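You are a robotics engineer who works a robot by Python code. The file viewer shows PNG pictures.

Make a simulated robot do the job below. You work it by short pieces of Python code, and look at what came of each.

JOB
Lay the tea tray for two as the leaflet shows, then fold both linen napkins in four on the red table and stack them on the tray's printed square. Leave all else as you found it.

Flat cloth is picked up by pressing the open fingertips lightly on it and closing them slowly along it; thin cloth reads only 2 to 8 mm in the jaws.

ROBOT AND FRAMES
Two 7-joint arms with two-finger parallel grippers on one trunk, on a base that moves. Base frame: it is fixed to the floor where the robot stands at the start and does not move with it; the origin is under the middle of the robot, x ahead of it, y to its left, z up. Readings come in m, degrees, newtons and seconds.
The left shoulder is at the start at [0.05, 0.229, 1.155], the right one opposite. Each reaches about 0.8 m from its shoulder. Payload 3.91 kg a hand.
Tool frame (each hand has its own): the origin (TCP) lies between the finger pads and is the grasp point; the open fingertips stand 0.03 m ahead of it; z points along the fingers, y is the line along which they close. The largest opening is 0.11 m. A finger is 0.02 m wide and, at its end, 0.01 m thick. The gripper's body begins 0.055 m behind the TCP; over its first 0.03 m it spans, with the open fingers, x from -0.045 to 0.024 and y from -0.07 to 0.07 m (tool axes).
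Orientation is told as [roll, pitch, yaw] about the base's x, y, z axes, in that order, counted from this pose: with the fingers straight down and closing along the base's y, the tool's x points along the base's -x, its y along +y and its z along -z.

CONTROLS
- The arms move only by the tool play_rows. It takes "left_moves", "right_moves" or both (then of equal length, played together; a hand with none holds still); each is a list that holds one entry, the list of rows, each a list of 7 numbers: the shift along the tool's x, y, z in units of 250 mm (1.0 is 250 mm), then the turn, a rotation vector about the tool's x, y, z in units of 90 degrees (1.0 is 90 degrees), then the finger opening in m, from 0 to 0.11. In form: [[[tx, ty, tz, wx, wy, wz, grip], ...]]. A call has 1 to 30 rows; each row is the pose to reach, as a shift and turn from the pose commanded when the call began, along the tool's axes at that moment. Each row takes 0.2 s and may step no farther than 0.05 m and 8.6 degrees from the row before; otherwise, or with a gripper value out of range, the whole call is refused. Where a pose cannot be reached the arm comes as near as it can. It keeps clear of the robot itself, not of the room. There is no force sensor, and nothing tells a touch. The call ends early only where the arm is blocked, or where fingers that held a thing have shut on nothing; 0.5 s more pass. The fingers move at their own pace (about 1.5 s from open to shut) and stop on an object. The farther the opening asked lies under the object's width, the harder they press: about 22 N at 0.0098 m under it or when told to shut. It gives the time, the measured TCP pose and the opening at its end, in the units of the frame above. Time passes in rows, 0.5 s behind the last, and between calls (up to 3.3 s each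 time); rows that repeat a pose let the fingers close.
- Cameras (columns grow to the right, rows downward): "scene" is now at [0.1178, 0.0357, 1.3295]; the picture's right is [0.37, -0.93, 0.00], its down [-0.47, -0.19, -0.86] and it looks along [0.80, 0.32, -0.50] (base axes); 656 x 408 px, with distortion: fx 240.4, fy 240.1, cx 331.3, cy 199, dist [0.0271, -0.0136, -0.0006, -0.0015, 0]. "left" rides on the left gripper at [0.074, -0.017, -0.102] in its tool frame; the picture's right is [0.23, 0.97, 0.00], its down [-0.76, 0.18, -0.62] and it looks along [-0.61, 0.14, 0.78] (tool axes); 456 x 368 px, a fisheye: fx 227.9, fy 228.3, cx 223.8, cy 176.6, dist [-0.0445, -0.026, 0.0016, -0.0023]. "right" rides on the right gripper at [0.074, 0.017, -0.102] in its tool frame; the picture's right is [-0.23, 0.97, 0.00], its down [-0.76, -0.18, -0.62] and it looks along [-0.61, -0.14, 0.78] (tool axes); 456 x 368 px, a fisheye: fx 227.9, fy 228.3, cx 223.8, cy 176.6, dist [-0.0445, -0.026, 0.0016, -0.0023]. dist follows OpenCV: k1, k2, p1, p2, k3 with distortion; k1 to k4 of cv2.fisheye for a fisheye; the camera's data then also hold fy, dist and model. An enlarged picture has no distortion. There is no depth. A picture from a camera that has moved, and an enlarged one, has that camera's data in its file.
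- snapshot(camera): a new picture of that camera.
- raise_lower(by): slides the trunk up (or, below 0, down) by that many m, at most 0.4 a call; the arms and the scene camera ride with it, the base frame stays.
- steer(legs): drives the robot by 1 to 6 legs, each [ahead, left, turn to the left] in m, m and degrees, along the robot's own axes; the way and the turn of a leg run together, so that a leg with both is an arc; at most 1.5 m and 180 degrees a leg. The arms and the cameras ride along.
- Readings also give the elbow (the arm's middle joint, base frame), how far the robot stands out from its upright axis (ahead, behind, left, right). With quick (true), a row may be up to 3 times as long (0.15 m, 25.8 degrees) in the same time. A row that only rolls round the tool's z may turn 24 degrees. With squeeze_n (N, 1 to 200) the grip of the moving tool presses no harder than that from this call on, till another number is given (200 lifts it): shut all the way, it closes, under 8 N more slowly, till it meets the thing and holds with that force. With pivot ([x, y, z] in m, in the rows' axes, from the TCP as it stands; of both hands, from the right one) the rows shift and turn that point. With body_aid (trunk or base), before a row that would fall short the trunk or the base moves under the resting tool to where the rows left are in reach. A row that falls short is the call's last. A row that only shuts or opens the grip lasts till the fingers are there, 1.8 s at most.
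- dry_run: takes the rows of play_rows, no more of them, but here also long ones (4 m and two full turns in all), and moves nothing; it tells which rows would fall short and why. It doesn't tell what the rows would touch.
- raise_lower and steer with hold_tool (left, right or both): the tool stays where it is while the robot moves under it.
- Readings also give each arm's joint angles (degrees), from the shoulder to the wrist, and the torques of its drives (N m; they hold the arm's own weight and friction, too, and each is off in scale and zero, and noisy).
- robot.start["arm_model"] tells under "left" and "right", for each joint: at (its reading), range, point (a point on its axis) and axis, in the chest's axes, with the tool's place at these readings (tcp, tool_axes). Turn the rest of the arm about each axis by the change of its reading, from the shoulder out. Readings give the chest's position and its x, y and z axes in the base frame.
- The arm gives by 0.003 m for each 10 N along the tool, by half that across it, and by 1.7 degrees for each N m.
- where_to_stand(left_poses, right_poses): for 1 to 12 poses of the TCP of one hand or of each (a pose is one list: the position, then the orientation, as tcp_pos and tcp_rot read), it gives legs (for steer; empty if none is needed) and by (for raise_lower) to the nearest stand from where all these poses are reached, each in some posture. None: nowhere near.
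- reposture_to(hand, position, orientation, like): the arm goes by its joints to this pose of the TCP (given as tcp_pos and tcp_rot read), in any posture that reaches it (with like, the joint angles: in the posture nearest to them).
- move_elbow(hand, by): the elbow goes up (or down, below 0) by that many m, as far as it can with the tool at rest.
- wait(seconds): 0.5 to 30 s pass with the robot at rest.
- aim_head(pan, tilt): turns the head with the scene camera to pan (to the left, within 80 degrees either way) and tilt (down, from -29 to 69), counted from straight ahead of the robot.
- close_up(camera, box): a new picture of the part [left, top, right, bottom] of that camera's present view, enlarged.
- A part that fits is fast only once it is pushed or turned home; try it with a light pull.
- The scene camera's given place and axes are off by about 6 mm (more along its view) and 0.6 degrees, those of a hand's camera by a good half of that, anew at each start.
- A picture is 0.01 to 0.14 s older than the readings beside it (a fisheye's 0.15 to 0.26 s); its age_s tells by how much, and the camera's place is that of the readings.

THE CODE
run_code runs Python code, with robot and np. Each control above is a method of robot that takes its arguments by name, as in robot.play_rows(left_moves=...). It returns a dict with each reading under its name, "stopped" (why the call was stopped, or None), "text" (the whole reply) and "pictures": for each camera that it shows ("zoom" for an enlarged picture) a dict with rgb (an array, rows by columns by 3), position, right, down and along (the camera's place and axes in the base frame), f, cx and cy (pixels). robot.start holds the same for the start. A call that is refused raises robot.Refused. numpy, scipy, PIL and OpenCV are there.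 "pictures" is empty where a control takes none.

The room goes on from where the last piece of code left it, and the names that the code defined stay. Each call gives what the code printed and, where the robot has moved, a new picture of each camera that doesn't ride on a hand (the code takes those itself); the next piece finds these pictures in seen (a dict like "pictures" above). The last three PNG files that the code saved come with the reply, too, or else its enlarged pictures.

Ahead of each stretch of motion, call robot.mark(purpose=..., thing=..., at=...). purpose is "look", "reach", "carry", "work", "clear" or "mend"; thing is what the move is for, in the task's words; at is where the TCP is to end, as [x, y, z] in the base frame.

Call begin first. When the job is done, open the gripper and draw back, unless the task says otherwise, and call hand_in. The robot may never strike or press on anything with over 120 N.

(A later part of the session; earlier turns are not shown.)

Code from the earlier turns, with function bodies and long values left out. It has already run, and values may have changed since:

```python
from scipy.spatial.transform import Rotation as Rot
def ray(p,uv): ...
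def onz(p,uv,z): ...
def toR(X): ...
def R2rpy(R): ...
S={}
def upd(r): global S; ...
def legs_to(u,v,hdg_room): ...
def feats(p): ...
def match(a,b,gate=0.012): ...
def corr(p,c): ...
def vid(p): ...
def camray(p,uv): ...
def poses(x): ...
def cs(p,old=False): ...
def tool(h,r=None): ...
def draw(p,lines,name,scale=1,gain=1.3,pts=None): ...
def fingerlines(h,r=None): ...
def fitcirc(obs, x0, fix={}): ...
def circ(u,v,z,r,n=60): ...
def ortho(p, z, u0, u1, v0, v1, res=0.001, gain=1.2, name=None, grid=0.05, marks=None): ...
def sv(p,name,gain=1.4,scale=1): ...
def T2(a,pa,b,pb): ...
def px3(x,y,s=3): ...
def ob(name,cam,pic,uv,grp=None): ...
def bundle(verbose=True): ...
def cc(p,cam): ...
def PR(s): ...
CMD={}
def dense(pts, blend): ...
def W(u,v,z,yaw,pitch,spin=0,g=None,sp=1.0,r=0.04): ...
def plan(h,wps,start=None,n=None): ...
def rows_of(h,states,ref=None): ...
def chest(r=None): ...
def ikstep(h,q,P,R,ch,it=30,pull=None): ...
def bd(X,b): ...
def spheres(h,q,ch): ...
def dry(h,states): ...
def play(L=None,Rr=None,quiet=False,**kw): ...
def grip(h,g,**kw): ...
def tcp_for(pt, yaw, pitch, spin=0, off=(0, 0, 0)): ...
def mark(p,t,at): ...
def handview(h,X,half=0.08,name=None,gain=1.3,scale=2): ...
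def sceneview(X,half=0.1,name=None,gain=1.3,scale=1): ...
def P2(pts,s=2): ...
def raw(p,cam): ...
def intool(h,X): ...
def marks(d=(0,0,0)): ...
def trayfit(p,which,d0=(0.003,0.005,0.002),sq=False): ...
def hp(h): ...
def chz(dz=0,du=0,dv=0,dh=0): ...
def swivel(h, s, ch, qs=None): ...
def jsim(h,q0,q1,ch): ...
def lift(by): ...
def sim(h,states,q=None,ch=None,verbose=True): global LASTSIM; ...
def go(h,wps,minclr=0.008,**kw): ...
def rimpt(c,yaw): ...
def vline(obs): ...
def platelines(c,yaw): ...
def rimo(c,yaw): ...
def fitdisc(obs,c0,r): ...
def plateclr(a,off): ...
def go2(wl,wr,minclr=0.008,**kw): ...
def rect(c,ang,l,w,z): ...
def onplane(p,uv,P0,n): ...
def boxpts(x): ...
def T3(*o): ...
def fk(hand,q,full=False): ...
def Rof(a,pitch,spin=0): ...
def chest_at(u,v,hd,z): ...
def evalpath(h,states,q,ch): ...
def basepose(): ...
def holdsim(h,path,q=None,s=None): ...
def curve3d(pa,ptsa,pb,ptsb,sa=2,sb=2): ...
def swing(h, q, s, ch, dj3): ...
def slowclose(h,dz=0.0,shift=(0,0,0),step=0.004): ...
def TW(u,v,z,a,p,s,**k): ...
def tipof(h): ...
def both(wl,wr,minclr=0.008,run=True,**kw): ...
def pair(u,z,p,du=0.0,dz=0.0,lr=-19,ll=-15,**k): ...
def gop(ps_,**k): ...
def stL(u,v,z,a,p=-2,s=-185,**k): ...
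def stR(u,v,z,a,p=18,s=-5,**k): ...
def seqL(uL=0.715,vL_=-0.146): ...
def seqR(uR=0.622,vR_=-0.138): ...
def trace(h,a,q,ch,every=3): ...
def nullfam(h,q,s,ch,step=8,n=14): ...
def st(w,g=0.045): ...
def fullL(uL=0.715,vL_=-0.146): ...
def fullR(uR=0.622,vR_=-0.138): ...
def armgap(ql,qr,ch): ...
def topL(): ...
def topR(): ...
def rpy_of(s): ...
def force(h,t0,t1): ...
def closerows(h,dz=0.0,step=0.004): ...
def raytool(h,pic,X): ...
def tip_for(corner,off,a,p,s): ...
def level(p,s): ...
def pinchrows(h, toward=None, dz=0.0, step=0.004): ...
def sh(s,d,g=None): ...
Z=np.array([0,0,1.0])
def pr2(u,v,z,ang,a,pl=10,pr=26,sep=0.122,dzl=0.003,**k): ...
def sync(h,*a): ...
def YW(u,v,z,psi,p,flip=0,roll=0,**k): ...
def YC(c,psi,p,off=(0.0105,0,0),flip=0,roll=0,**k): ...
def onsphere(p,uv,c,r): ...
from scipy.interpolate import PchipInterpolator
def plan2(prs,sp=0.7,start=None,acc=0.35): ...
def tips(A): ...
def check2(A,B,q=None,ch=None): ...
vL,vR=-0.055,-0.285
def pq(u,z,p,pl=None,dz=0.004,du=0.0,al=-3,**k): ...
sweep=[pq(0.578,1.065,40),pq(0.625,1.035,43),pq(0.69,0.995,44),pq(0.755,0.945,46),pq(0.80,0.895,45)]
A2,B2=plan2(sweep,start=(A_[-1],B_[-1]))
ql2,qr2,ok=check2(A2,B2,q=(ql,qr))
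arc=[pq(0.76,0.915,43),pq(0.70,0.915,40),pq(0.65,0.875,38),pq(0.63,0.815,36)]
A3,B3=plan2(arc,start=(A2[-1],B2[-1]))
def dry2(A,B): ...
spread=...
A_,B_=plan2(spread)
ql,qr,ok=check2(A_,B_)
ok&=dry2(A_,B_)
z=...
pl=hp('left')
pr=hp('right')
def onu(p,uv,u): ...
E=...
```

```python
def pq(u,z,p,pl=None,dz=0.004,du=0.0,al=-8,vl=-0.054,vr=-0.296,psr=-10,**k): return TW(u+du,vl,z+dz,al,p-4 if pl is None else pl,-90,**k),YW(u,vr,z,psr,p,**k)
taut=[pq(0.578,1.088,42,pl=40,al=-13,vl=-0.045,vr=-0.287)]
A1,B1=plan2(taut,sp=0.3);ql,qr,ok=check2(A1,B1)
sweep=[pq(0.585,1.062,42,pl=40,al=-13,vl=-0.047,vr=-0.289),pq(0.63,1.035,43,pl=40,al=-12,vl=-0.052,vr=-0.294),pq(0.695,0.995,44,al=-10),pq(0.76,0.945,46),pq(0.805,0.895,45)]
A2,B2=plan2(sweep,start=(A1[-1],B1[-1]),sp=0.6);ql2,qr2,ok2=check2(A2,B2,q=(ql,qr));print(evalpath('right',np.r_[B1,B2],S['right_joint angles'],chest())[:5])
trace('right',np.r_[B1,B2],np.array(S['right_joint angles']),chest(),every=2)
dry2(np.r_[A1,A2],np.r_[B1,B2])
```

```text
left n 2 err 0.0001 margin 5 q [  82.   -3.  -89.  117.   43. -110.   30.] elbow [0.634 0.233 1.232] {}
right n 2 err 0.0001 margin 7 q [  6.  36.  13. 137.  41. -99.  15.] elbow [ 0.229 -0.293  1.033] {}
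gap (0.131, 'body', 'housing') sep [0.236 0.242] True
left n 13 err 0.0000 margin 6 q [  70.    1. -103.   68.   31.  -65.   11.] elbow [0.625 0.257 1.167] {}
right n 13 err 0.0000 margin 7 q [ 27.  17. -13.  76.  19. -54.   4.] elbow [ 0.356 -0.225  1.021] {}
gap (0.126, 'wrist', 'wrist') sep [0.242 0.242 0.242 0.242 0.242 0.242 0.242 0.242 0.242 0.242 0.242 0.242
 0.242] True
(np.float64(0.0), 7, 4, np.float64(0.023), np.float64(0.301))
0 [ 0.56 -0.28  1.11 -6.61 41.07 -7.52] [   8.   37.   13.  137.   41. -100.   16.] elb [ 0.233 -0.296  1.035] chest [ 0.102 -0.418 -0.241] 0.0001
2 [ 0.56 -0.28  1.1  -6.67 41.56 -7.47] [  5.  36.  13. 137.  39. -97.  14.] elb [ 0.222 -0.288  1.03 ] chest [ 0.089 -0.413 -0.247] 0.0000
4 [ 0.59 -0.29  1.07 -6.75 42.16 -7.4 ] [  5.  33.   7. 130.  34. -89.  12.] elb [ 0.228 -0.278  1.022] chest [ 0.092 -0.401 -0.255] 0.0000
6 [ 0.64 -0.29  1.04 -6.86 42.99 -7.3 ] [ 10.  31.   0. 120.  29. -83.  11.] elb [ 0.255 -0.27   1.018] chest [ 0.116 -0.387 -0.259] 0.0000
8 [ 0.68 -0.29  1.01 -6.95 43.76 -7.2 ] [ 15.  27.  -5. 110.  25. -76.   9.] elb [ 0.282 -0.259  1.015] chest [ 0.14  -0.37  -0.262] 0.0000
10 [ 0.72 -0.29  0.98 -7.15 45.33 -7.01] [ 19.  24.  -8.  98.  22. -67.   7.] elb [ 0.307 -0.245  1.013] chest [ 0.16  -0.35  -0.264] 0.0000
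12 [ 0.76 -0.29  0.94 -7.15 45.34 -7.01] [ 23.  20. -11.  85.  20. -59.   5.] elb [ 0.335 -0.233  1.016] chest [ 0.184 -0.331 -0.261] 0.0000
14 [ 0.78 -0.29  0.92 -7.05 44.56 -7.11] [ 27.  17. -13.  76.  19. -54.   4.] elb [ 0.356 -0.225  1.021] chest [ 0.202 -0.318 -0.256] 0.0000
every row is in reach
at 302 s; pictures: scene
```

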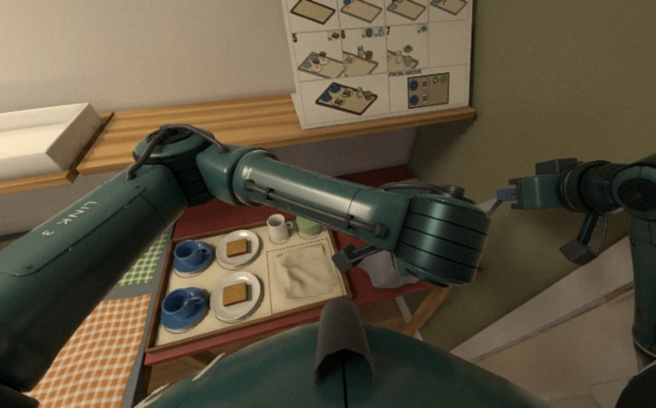

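```python
A2,B2=plan2(taut+sweep,sp=0.6);ql2,qr2,ok=check2(A2,B2);assert ok and dry2(A2,B2)
mark('work','grey linen napkin',A2[-1])
play(L=A2,Rr=B2)
z=sceneview([0.69,-0.17,0.82],0.16,'z1',1.3,2)
ortho(z,0.799,0.53,0.85,-0.38,0.04,0.0005,name='o1')
pr=hp('right');sv(pr,'hr',1.3,2)
```

```text
left n 13 err 0.0000 margin 5 q [  70.    1. -103.   68.   31.  -65.   11.] elbow [0.625 0.257 1.167] {}
right n 13 err 0.0000 margin 7 q [ 27.  18. -13.  76.  19. -54.   4.] elbow [ 0.356 -0.225  1.021] {}
gap (0.126, 'wrist', 'wrist') sep [0.241 0.242 0.242 0.242 0.242 0.242 0.242 0.242 0.242 0.242 0.242 0.242
 0.242] True
every row is in reach
left tcp [ 0.7849 -0.0504  0.9209] err [-0.0006 -0.0005 -0.0005] 0.3 w 0.0018 elb [0.628 0.251 1.179] [72.8, 0.3, -107.2, 67.9, 34.2, -63.9, 13.2]
right tcp [ 0.7839 -0.2917  0.9163] err [-0.0002  0.0006  0.0001] 0.4 w 0.0018 elb [ 0.354 -0.225  1.021] [26.9, 17.7, -13.1, 75.8, 19.2, -53.9, 3.6]
at 305 s; pictures: scene, z1.png, o1.png, hr.png
```

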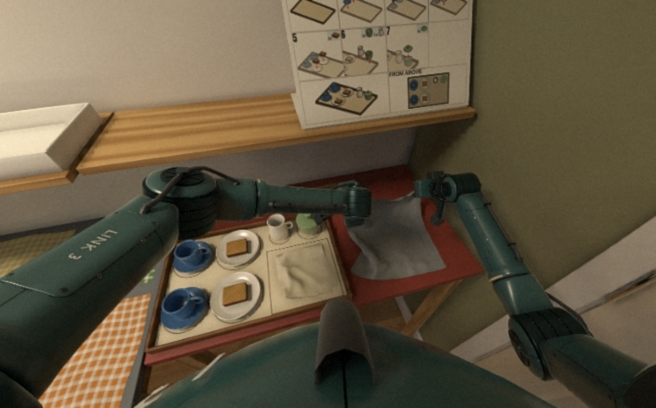

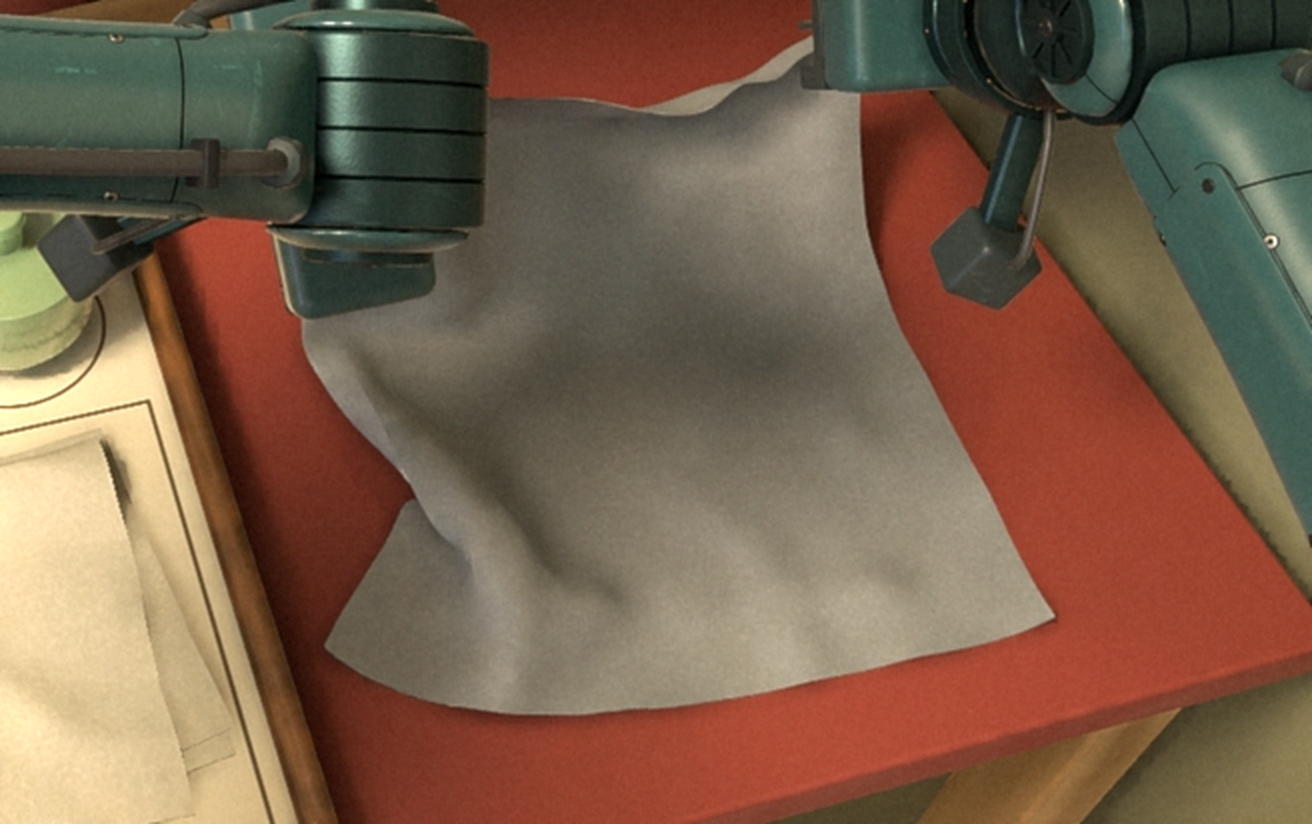

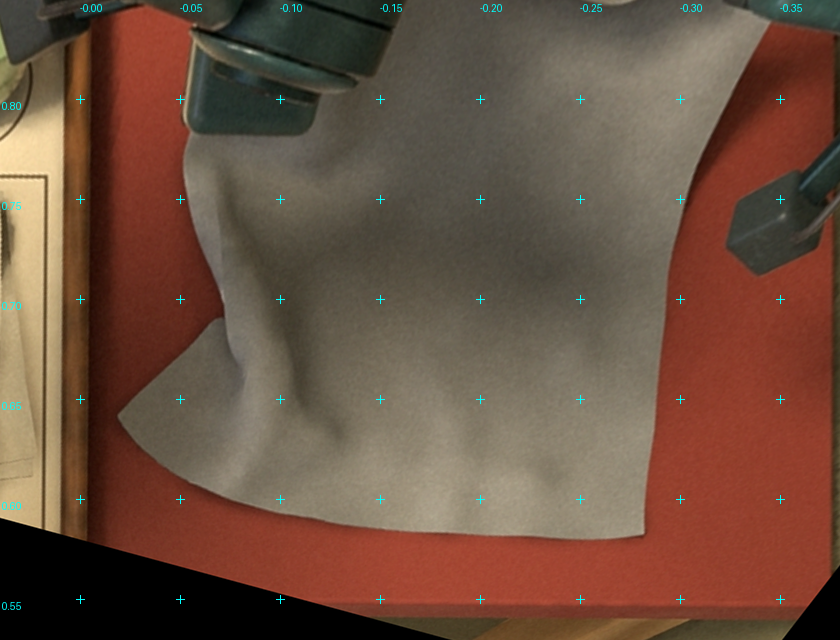

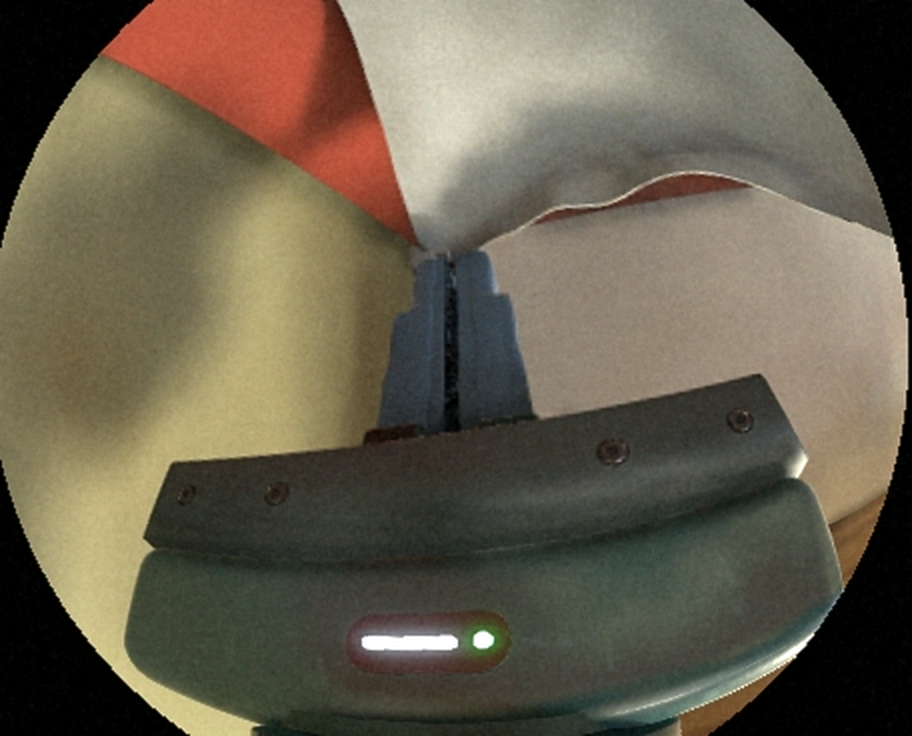

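```python
pull=[(TW(0.872,-0.084,0.899,-10,46,-95),YW(0.838,-0.322,0.895,-21,47))]
A3,B3=plan2(pull,sp=0.5);ql2,qr2,ok=check2(A3,B3);assert ok and dry2(A3,B3)
mark('work','grey linen napkin',A3[-1])
play(L=A3,Rr=B3)
z=sceneview([0.72,-0.17,0.82],0.16,'z1',1.3,2)
ortho(z,0.799,0.53,0.85,-0.38,0.04,0.0005,name='o1')
```

```text
left n 5 err 0.0000 margin 14 q [  71.   -9. -108.   43.   35.  -50.    1.] elbow [0.606 0.206 1.172] {}
right n 5 err 0.0000 margin 35 q [ 33.  12. -11.  64.   6. -50.  14.] elbow [ 0.393 -0.207  1.034] {('body', 'wall'): (0.024, 4)}
gap (0.1, 'wrist', 'wrist') sep [0.242 0.241 0.24  0.24  0.24 ] True
every row is in reach
left tcp [ 0.8503 -0.0788  0.9195] err [-0.0004 -0.     -0.    ] 0.2 w 0.0018 elb [0.606 0.207 1.17 ] [70.6, -8.7, -107.0, 43.4, 34.2, -50.3, 0.2]
right tcp [ 0.8172 -0.3133  0.9157] err [-0.0003  0.0008  0.0002] 0.1 w 0.0018 elb [ 0.393 -0.207  1.033] [33.3, 12.3, -11.6, 64.6, 6.0, -50.1, 14.6]
at 307 s; pictures: scene, z1.png, o1.png
```

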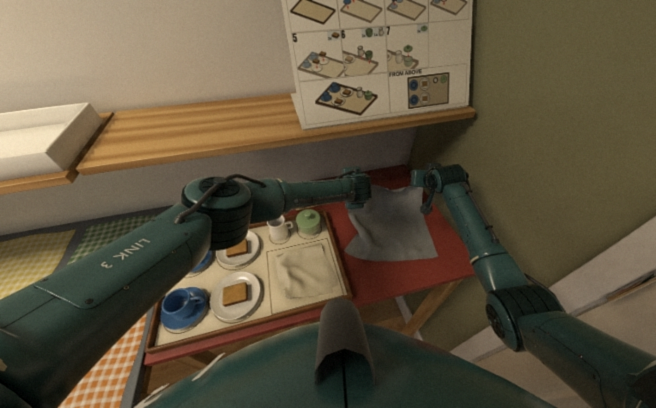

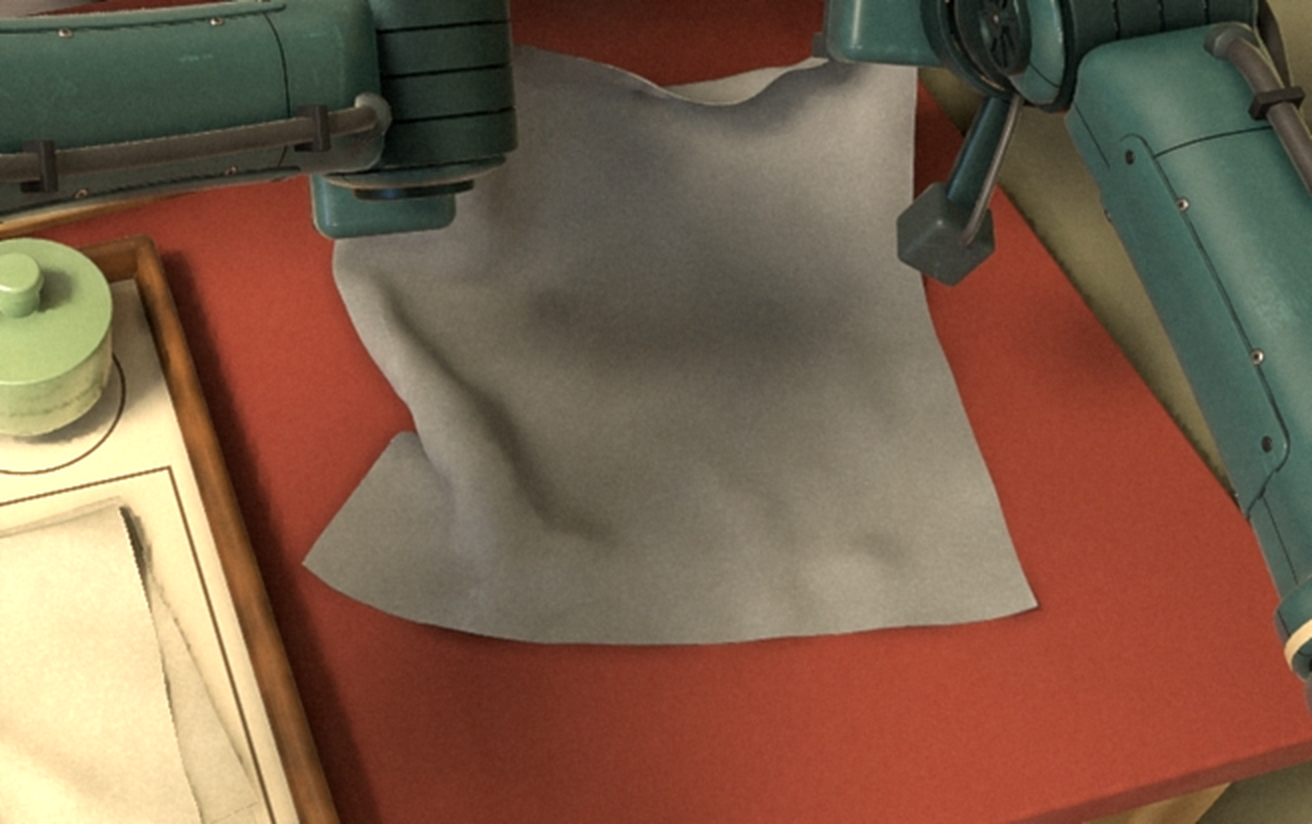

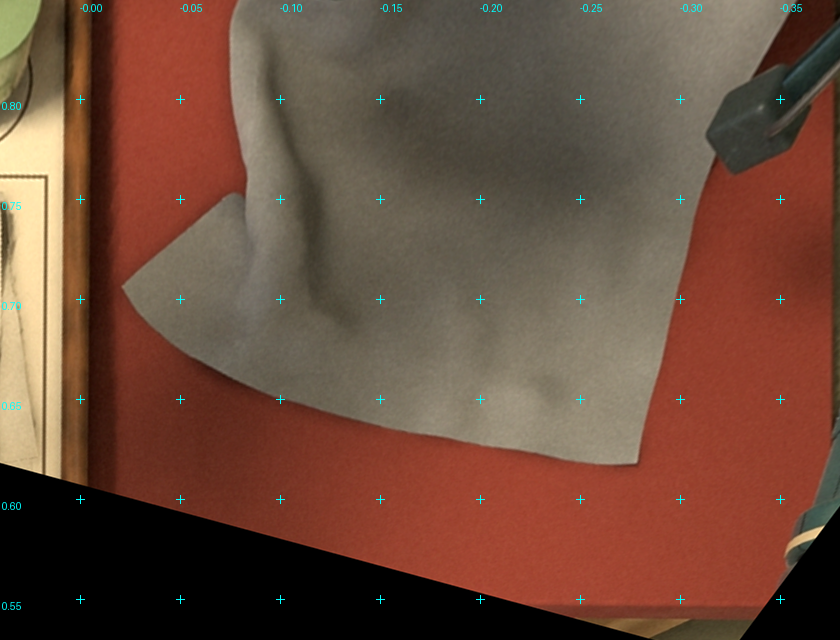

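```python
zl=handview('left',tipof('left')+[-0.03,-0.01,-0.04],0.09,'hl',gain=1.5)
pr=hp('right');sv(pr,'hr',1.4,2)
z=sceneview([0.85,-0.2,0.88],0.1,'z1',1.5,2)
```

```text
at 307 s; pictures: hl.png, hr.png, z1.png
```

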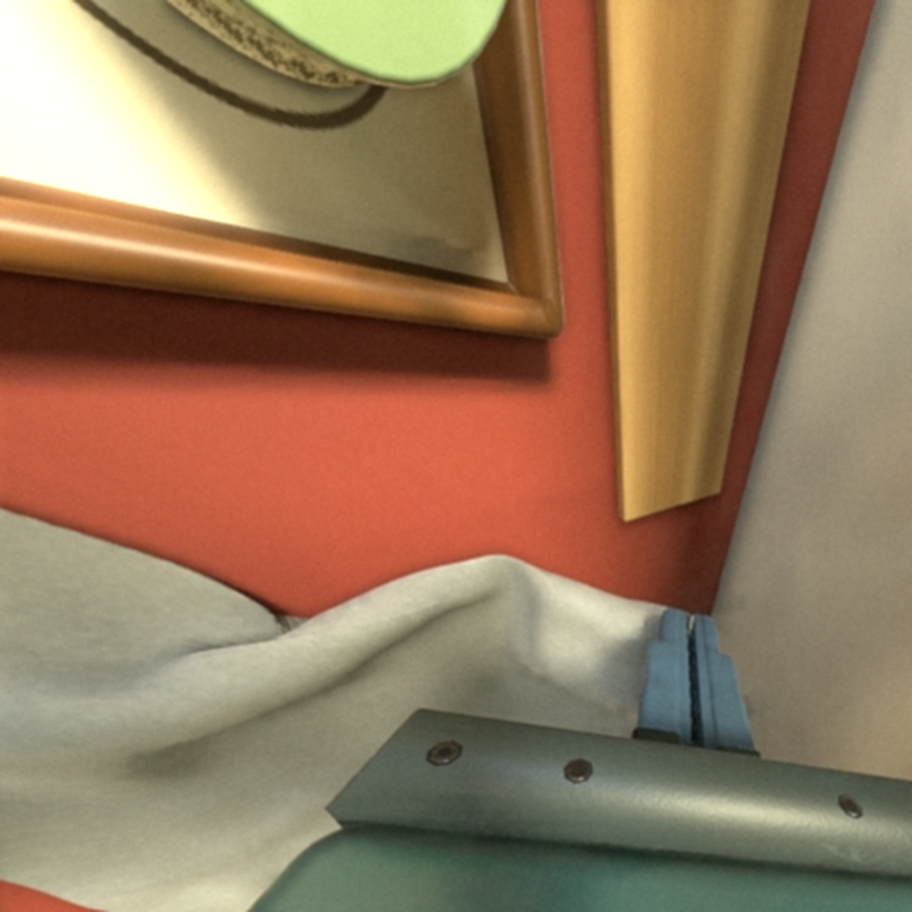

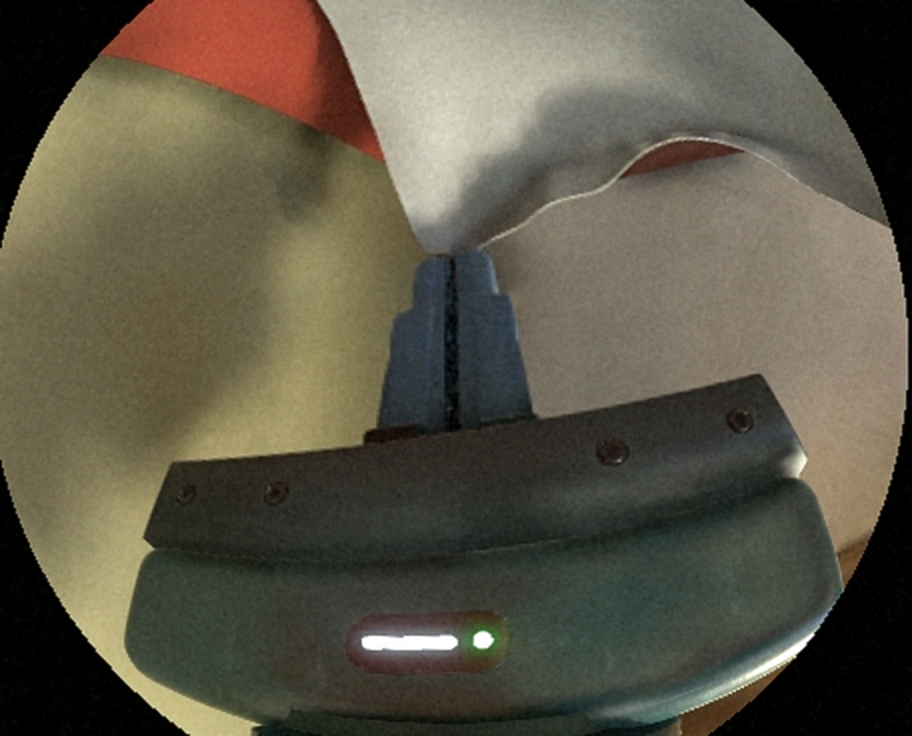

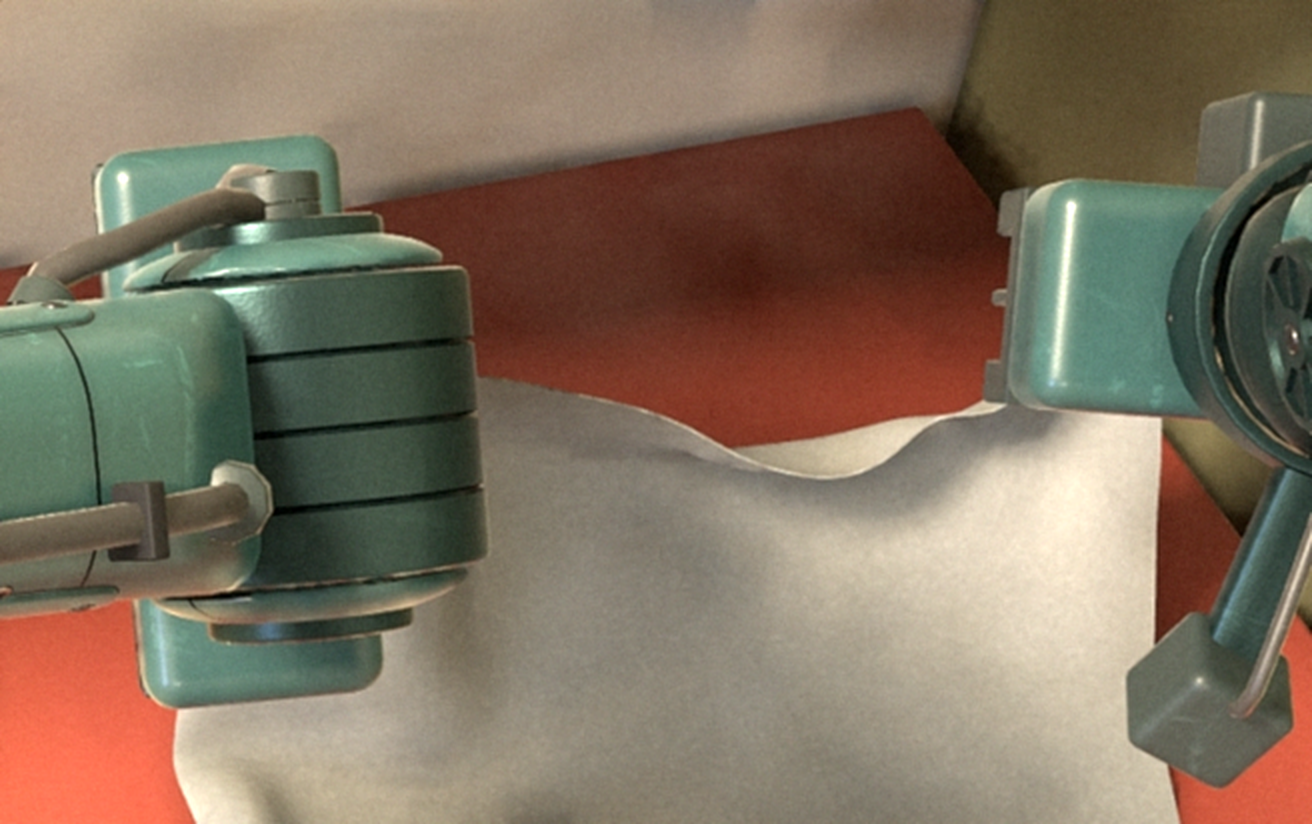

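```python
E=curve3d(pr,[(510,230),(545,205),(575,195),(605,187),(630,163),(655,145),(685,137),(715,140),(745,150),(775,168),(800,185),(840,208),(880,225)],z,[(1010,403),(975,412),(940,420),(910,440),(885,463),(860,473),(830,478),(790,472),(750,460),(720,443),(690,427),(640,408),(590,397),(540,385),(480,378)])
P,R=tool('right');e0=toR(P+R@[0.0105,0.003,0.03]);P,R=tool('left');e1=toR(P+R@[-0.0108,0,0.012])
C=np.r_[[e0],E,[e1]];print(e0,e1,np.linalg.norm(np.diff(C,axis=0),axis=1).sum(),np.linalg.norm(e1-e0),np.linalg.norm(tipof('left')-tipof('right')))
```

```text
(254.75, 114.75) [ 0.8354 -0.2932  0.8792] 0.0071
(272.25, 102.25) [ 0.8338 -0.2857  0.8784] 0.0006
(287.25, 97.25) [ 0.8323 -0.2762  0.879 ] 0.0
(302.25, 93.25) [ 0.8318 -0.2667  0.8792] 0.0
(314.75, 81.25) [ 0.8311 -0.2573  0.8742] 0.0001
(327.25, 72.25) [ 0.8273 -0.2483  0.8723] 0.0001
(342.25, 68.25) [ 0.8262 -0.2387  0.8724] 0.0001
(357.25, 69.75) [ 0.8254 -0.2301  0.8754] 0.0
(372.25, 74.75) [ 0.8215 -0.2233  0.8817] 0.0
(387.25, 83.75) [ 0.8118 -0.2195  0.8915] 0.0
(399.75, 92.25) [ 0.8047 -0.2167  0.8989] 0.0
(419.75, 103.75) [ 0.799  -0.2095  0.9069] 0.0
(439.75, 112.25) [ 0.8426 -0.1676  0.9038] 0.0
[ 0.832  -0.3158  0.8875] [ 0.8568 -0.0915  0.9119] 0.27621391854799404 0.22695869357762682 0.23955927962575546
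at 307 s; pictures: none, as the robot has not moved
```

```python
def pq(u,z,pl,al,p=43,psr=-20,vl=-0.058,vr=-0.305,dz=0.002,du=0.0,**k): return TW(u+du,vl,z+dz,al,pl,-90,**k),YW(u,vr,z,psr,p,**k)
rehang=[pq(0.765,0.955,28,-4,46,vl=-0.066,vr=-0.311,du=0.012),pq(0.665,1.03,5,0),pq(0.585,1.10,-17,3,42)]
A1,B1=plan2(rehang,sp=0.65);ql,qr,ok=check2(A1,B1);print(evalpath('right',B1,S['right_joint angles'],chest())[:5]);dry2(A1,B1)
sweep=[pq(0.588,1.065,-17,3,42),pq(0.63,1.035,-12,3),pq(0.69,0.995,0,2),pq(0.745,0.95,13,0,45),pq(0.785,0.905,24,0,45)]
A2,B2=plan2(sweep,start=(A1[-1],B1[-1]),sp=0.6);ql2,qr2,ok2=check2(A2,B2,q=(ql,qr))
```

```text
left n 14 err 0.0000 margin 9 q [  83.   -4.  -74.   74.   96. -106.    5.] elbow [0.632 0.223 1.245] {('housing', 'shelf'): (0.026, 3)}
right n 14 err 0.0000 margin 8 q [  13.   30.   11.  136.   29. -107.   18.] elbow [ 0.269 -0.274  1.021] {('body', 'wall'): (0.025, 0)}
gap (0.097, 'wrist', 'wrist') sep [0.241 0.242 0.244 0.245 0.246 0.246 0.246 0.247 0.247 0.247 0.248 0.248
 0.247 0.247] True
(np.float64(0.0), 8, 6, np.float64(0.025), np.float64(0.293))
every row is in reach
left n 13 err 0.0000 margin 10 q [ 74.  -5. -98.  56.  55. -72.  -4.] elbow [0.619 0.222 1.187] {('housing', 'shelf'): (0.028, 9)}
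right n 13 err 0.0000 margin 8 q [ 24.  15. -10.  82.   7. -60.  15.] elbow [ 0.346 -0.209  1.009] {}
gap (0.087, 'wrist', 'wrist') sep [0.247 0.247 0.247 0.247 0.247 0.247 0.247 0.247 0.247 0.247 0.247 0.247
 0.247] True
at 307 s; pictures: scene
```

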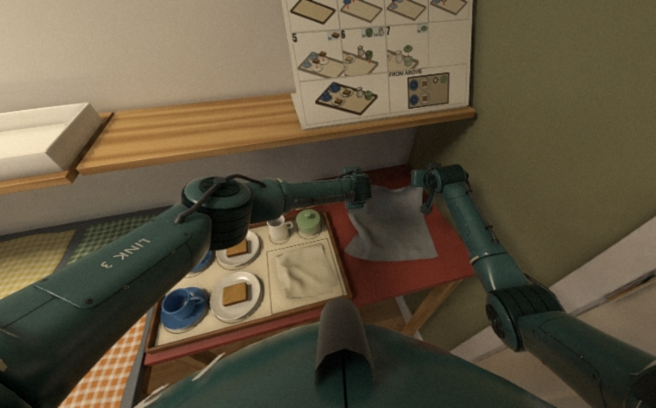

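```python
rehang[-1]=pq(0.585,1.10,-17,3,42,vl=-0.056)
A1,B1=plan2(rehang,sp=0.65);ql,qr,ok=check2(A1,B1);assert ok
mark('mend','grey linen napkin',A1[-1])
play(L=A1,Rr=B1)
z=sceneview([0.58,-0.17,0.97],0.2,'z1',1.3,2);pl=hp('left');sv(pl,'hl',1.3,2);pr=hp('right');sv(pr,'hr',1.3,2)
```

```text
left n 14 err 0.0000 margin 9 q [  83.   -4.  -74.   74.   96. -106.    5.] elbow [0.633 0.225 1.245] {('housing', 'shelf'): (0.026, 3)}
right n 14 err 0.0000 margin 8 q [  13.   30.   11.  136.   29. -107.   18.] elbow [ 0.269 -0.274  1.021] {('body', 'wall'): (0.025, 0)}
gap (0.097, 'wrist', 'wrist') sep [0.241 0.242 0.244 0.245 0.246 0.246 0.246 0.247 0.247 0.248 0.248 0.248
 0.249 0.249] True
left tcp [ 0.5941 -0.0574  1.1313] err [0.0004 0.0001 0.0007] 0.3 w 0.0018 elb [0.636 0.229 1.262] [86.7, -3.2, -78.7, 74.4, 101.0, -102.1, 4.4]
right tcp [ 0.5655 -0.2982  1.1226] err [-0.0006 -0.0001  0.0003] 0.3 w 0.0018 elb [ 0.265 -0.278  1.024] [13.0, 31.1, 11.1, 136.2, 30.3, -106.6, 18.5]
at 311 s; pictures: scene, z1.png, hl.png, hr.png
```

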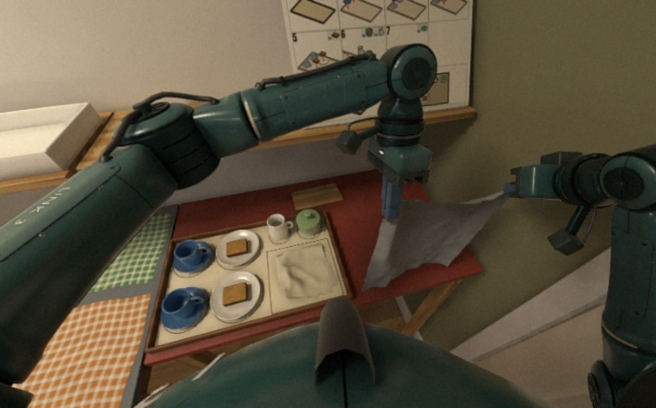

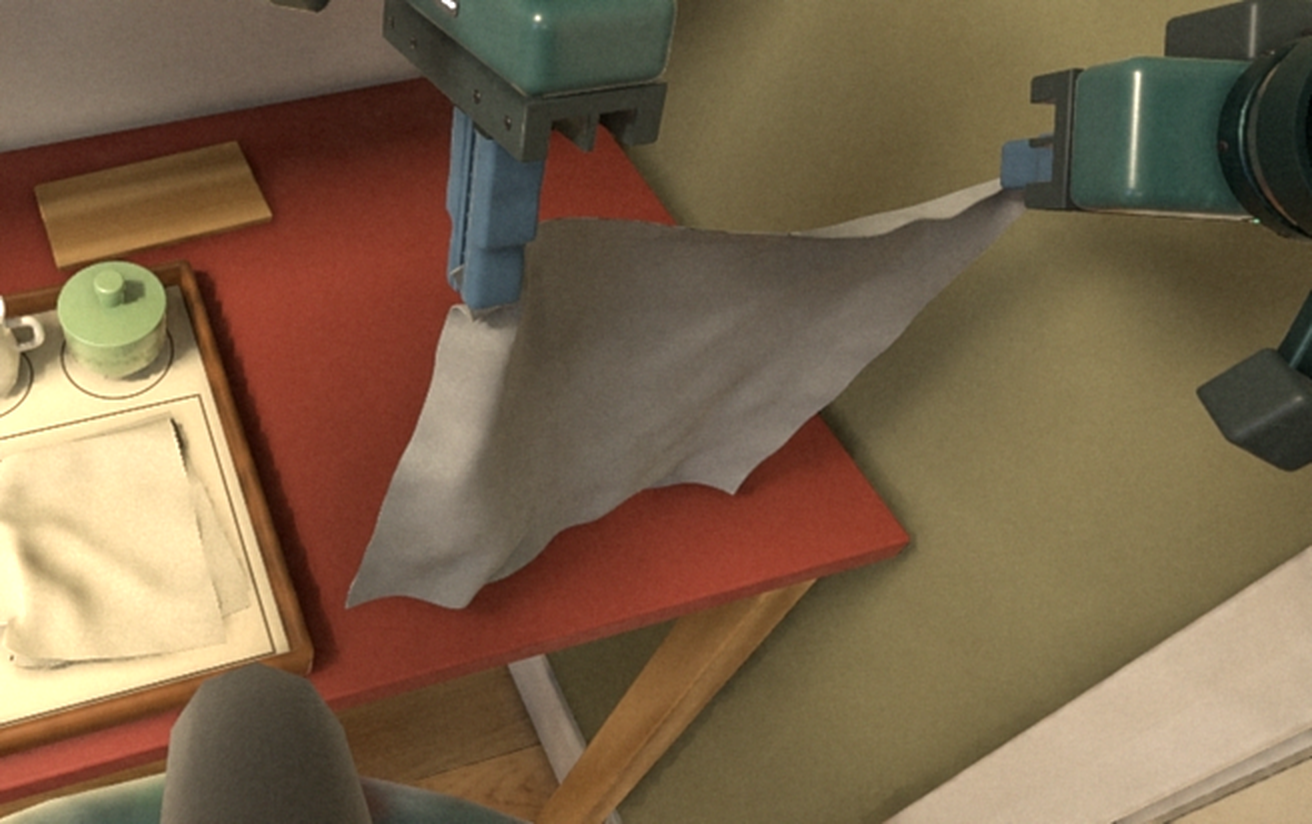

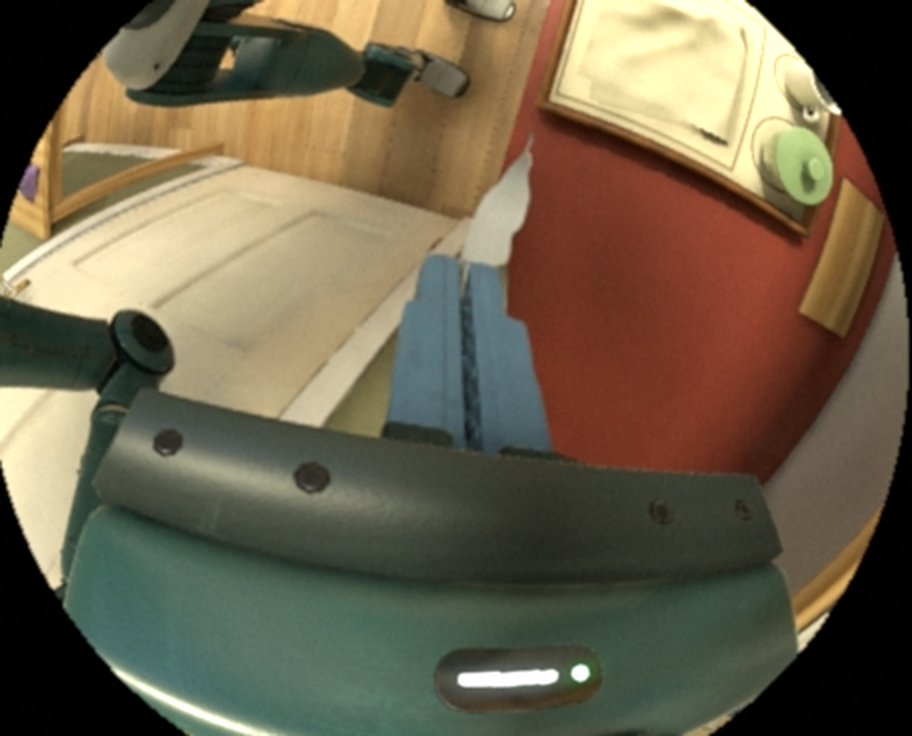

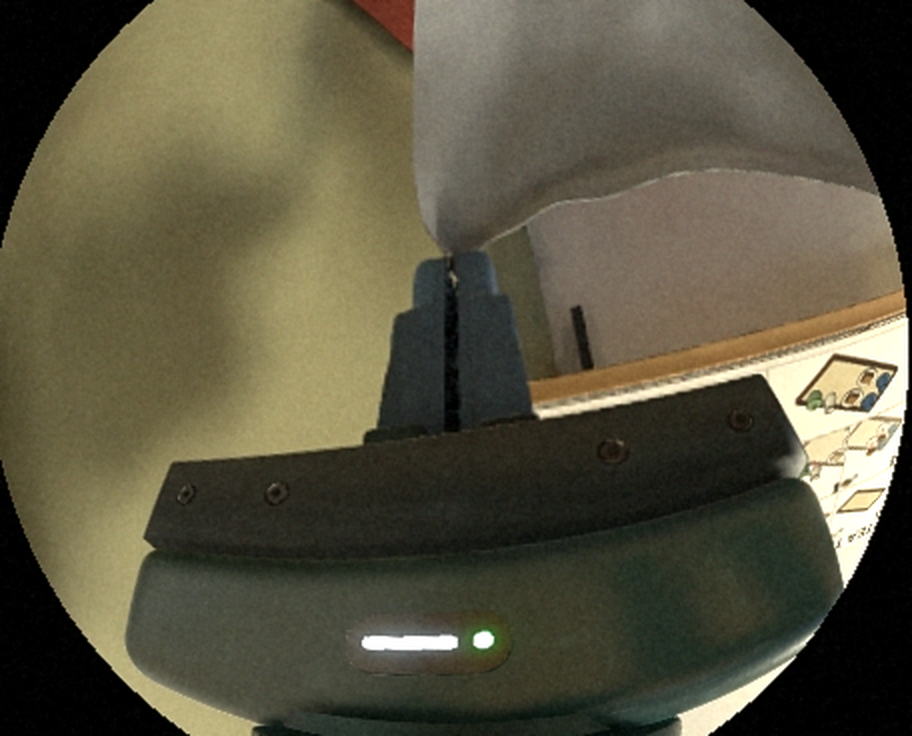

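```python
print('BL',onsphere(z,px3(345,607,2),tipof('left'),0.262)[1],T3((pl,(532,133),2),(z,(345,607),2)))
print('BR',onsphere(z,px3(735,493,2),tipof('right'),0.275)[1])
for uv in[(465,608),(560,535),(660,487)]: print(toR(onz(z,px3(*uv,2),0.83)).round(3))
```

```text
BL [ 0.58  -0.019  0.843] (array([ 0.5755, -0.0203,  0.8525]), 0.0035)
BR [ 0.591 -0.271  0.828]
[ 0.567 -0.086  0.83 ]
[ 0.593 -0.157  0.83 ]
[ 0.605 -0.229  0.83 ]
at 311 s; pictures: none, as the robot has not moved
```

```python
k=dict(vl=-0.066,vr=-0.315,psr=-22)
sweep=[pq(0.588,1.066,-17,3,42,vl=-0.061,vr=-0.310,psr=-22),pq(0.63,1.035,-14,3,**k),pq(0.69,0.995,-3,2,**k),pq(0.745,0.95,11,0,45,**k),pq(0.79,0.90,24,0,45,**k)]
A2,B2=plan2(sweep,sp=0.55);ql2,qr2,ok=check2(A2,B2);print(evalpath('right',B2,S['right_joint angles'],chest())[:5]);assert ok and dry2(A2,B2)
mark('work','grey linen napkin',A2[-1])
play(L=A2,Rr=B2)
z=sceneview([0.69,-0.17,0.82],0.16,'z1',1.3,2)
ortho(z,0.799,0.53,0.85,-0.38,0.04,0.0005,name='o1')
pl=hp('left');sv(pl,'hl',1.3,2)
```

```text
left n 14 err 0.0000 margin 14 q [  76.   -8. -104.   51.   61.  -68.   -5.] elbow [0.615 0.207 1.196] {('housing', 'shelf'): (0.024, 9)}
right n 14 err 0.0000 margin 8 q [ 25.  15. -11.  79.   6. -58.  17.] elbow [ 0.351 -0.213  1.013] {('body', 'wall'): (0.029, 3)}
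gap (0.084, 'wrist', 'wrist') sep [0.249 0.249 0.249 0.249 0.249 0.249 0.249 0.249 0.249 0.249 0.249 0.249
 0.249 0.249] True
(np.float64(0.0), 8, 4, np.float64(0.029), np.float64(0.288))
every row is in reach
left tcp [ 0.7778 -0.0664  0.9295] err [ 0.     -0.0004  0.0001] 0.2 w 0.0018 elb [0.614 0.207 1.193] [75.0, -8.1, -102.4, 51.3, 59.3, -68.9, -5.2]
right tcp [ 0.7703 -0.3061  0.9217] err [0.     0.001  0.0005] 0.2 w 0.0018 elb [ 0.352 -0.213  1.013] [25.1, 15.2, -10.8, 79.5, 6.2, -58.6, 17.2]
at 317 s; pictures: scene, z1.png, o1.png, hl.png
```

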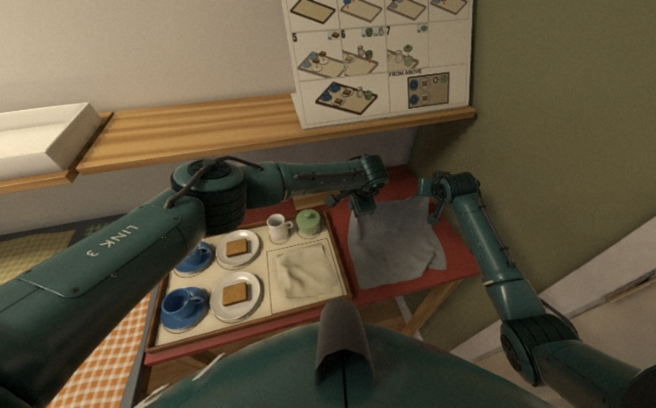

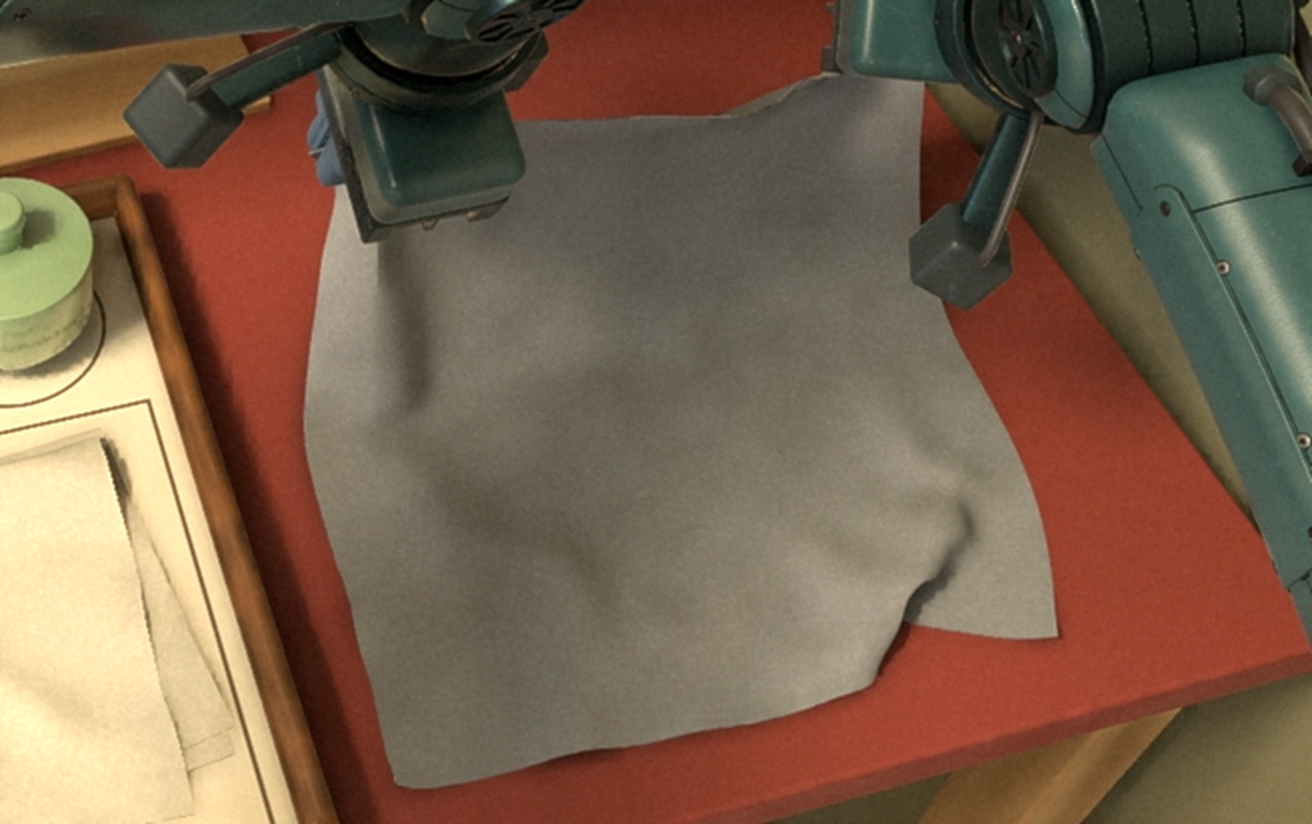

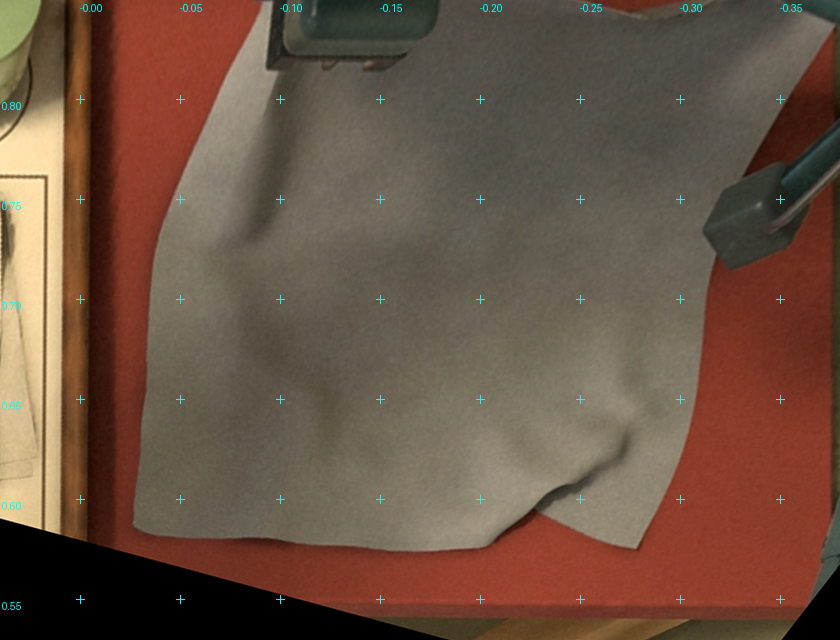

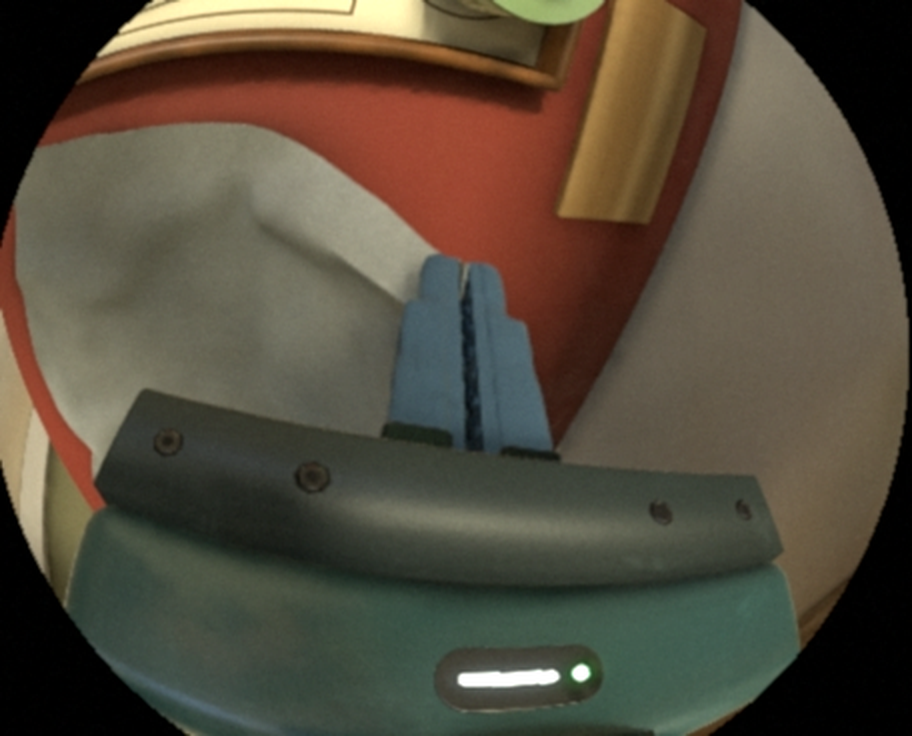

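```python
za=sceneview([0.60,-0.06,0.80],0.05,'z1',1.5,2);zb=sceneview([0.60,-0.24,0.80],0.055,'z2',1.5,2)
zl=handview('left',[0.62,-0.07,0.80],0.1,'hl',gain=1.5)
```

```text
at 317 s; pictures: z1.png, z2.png, hl.png
```

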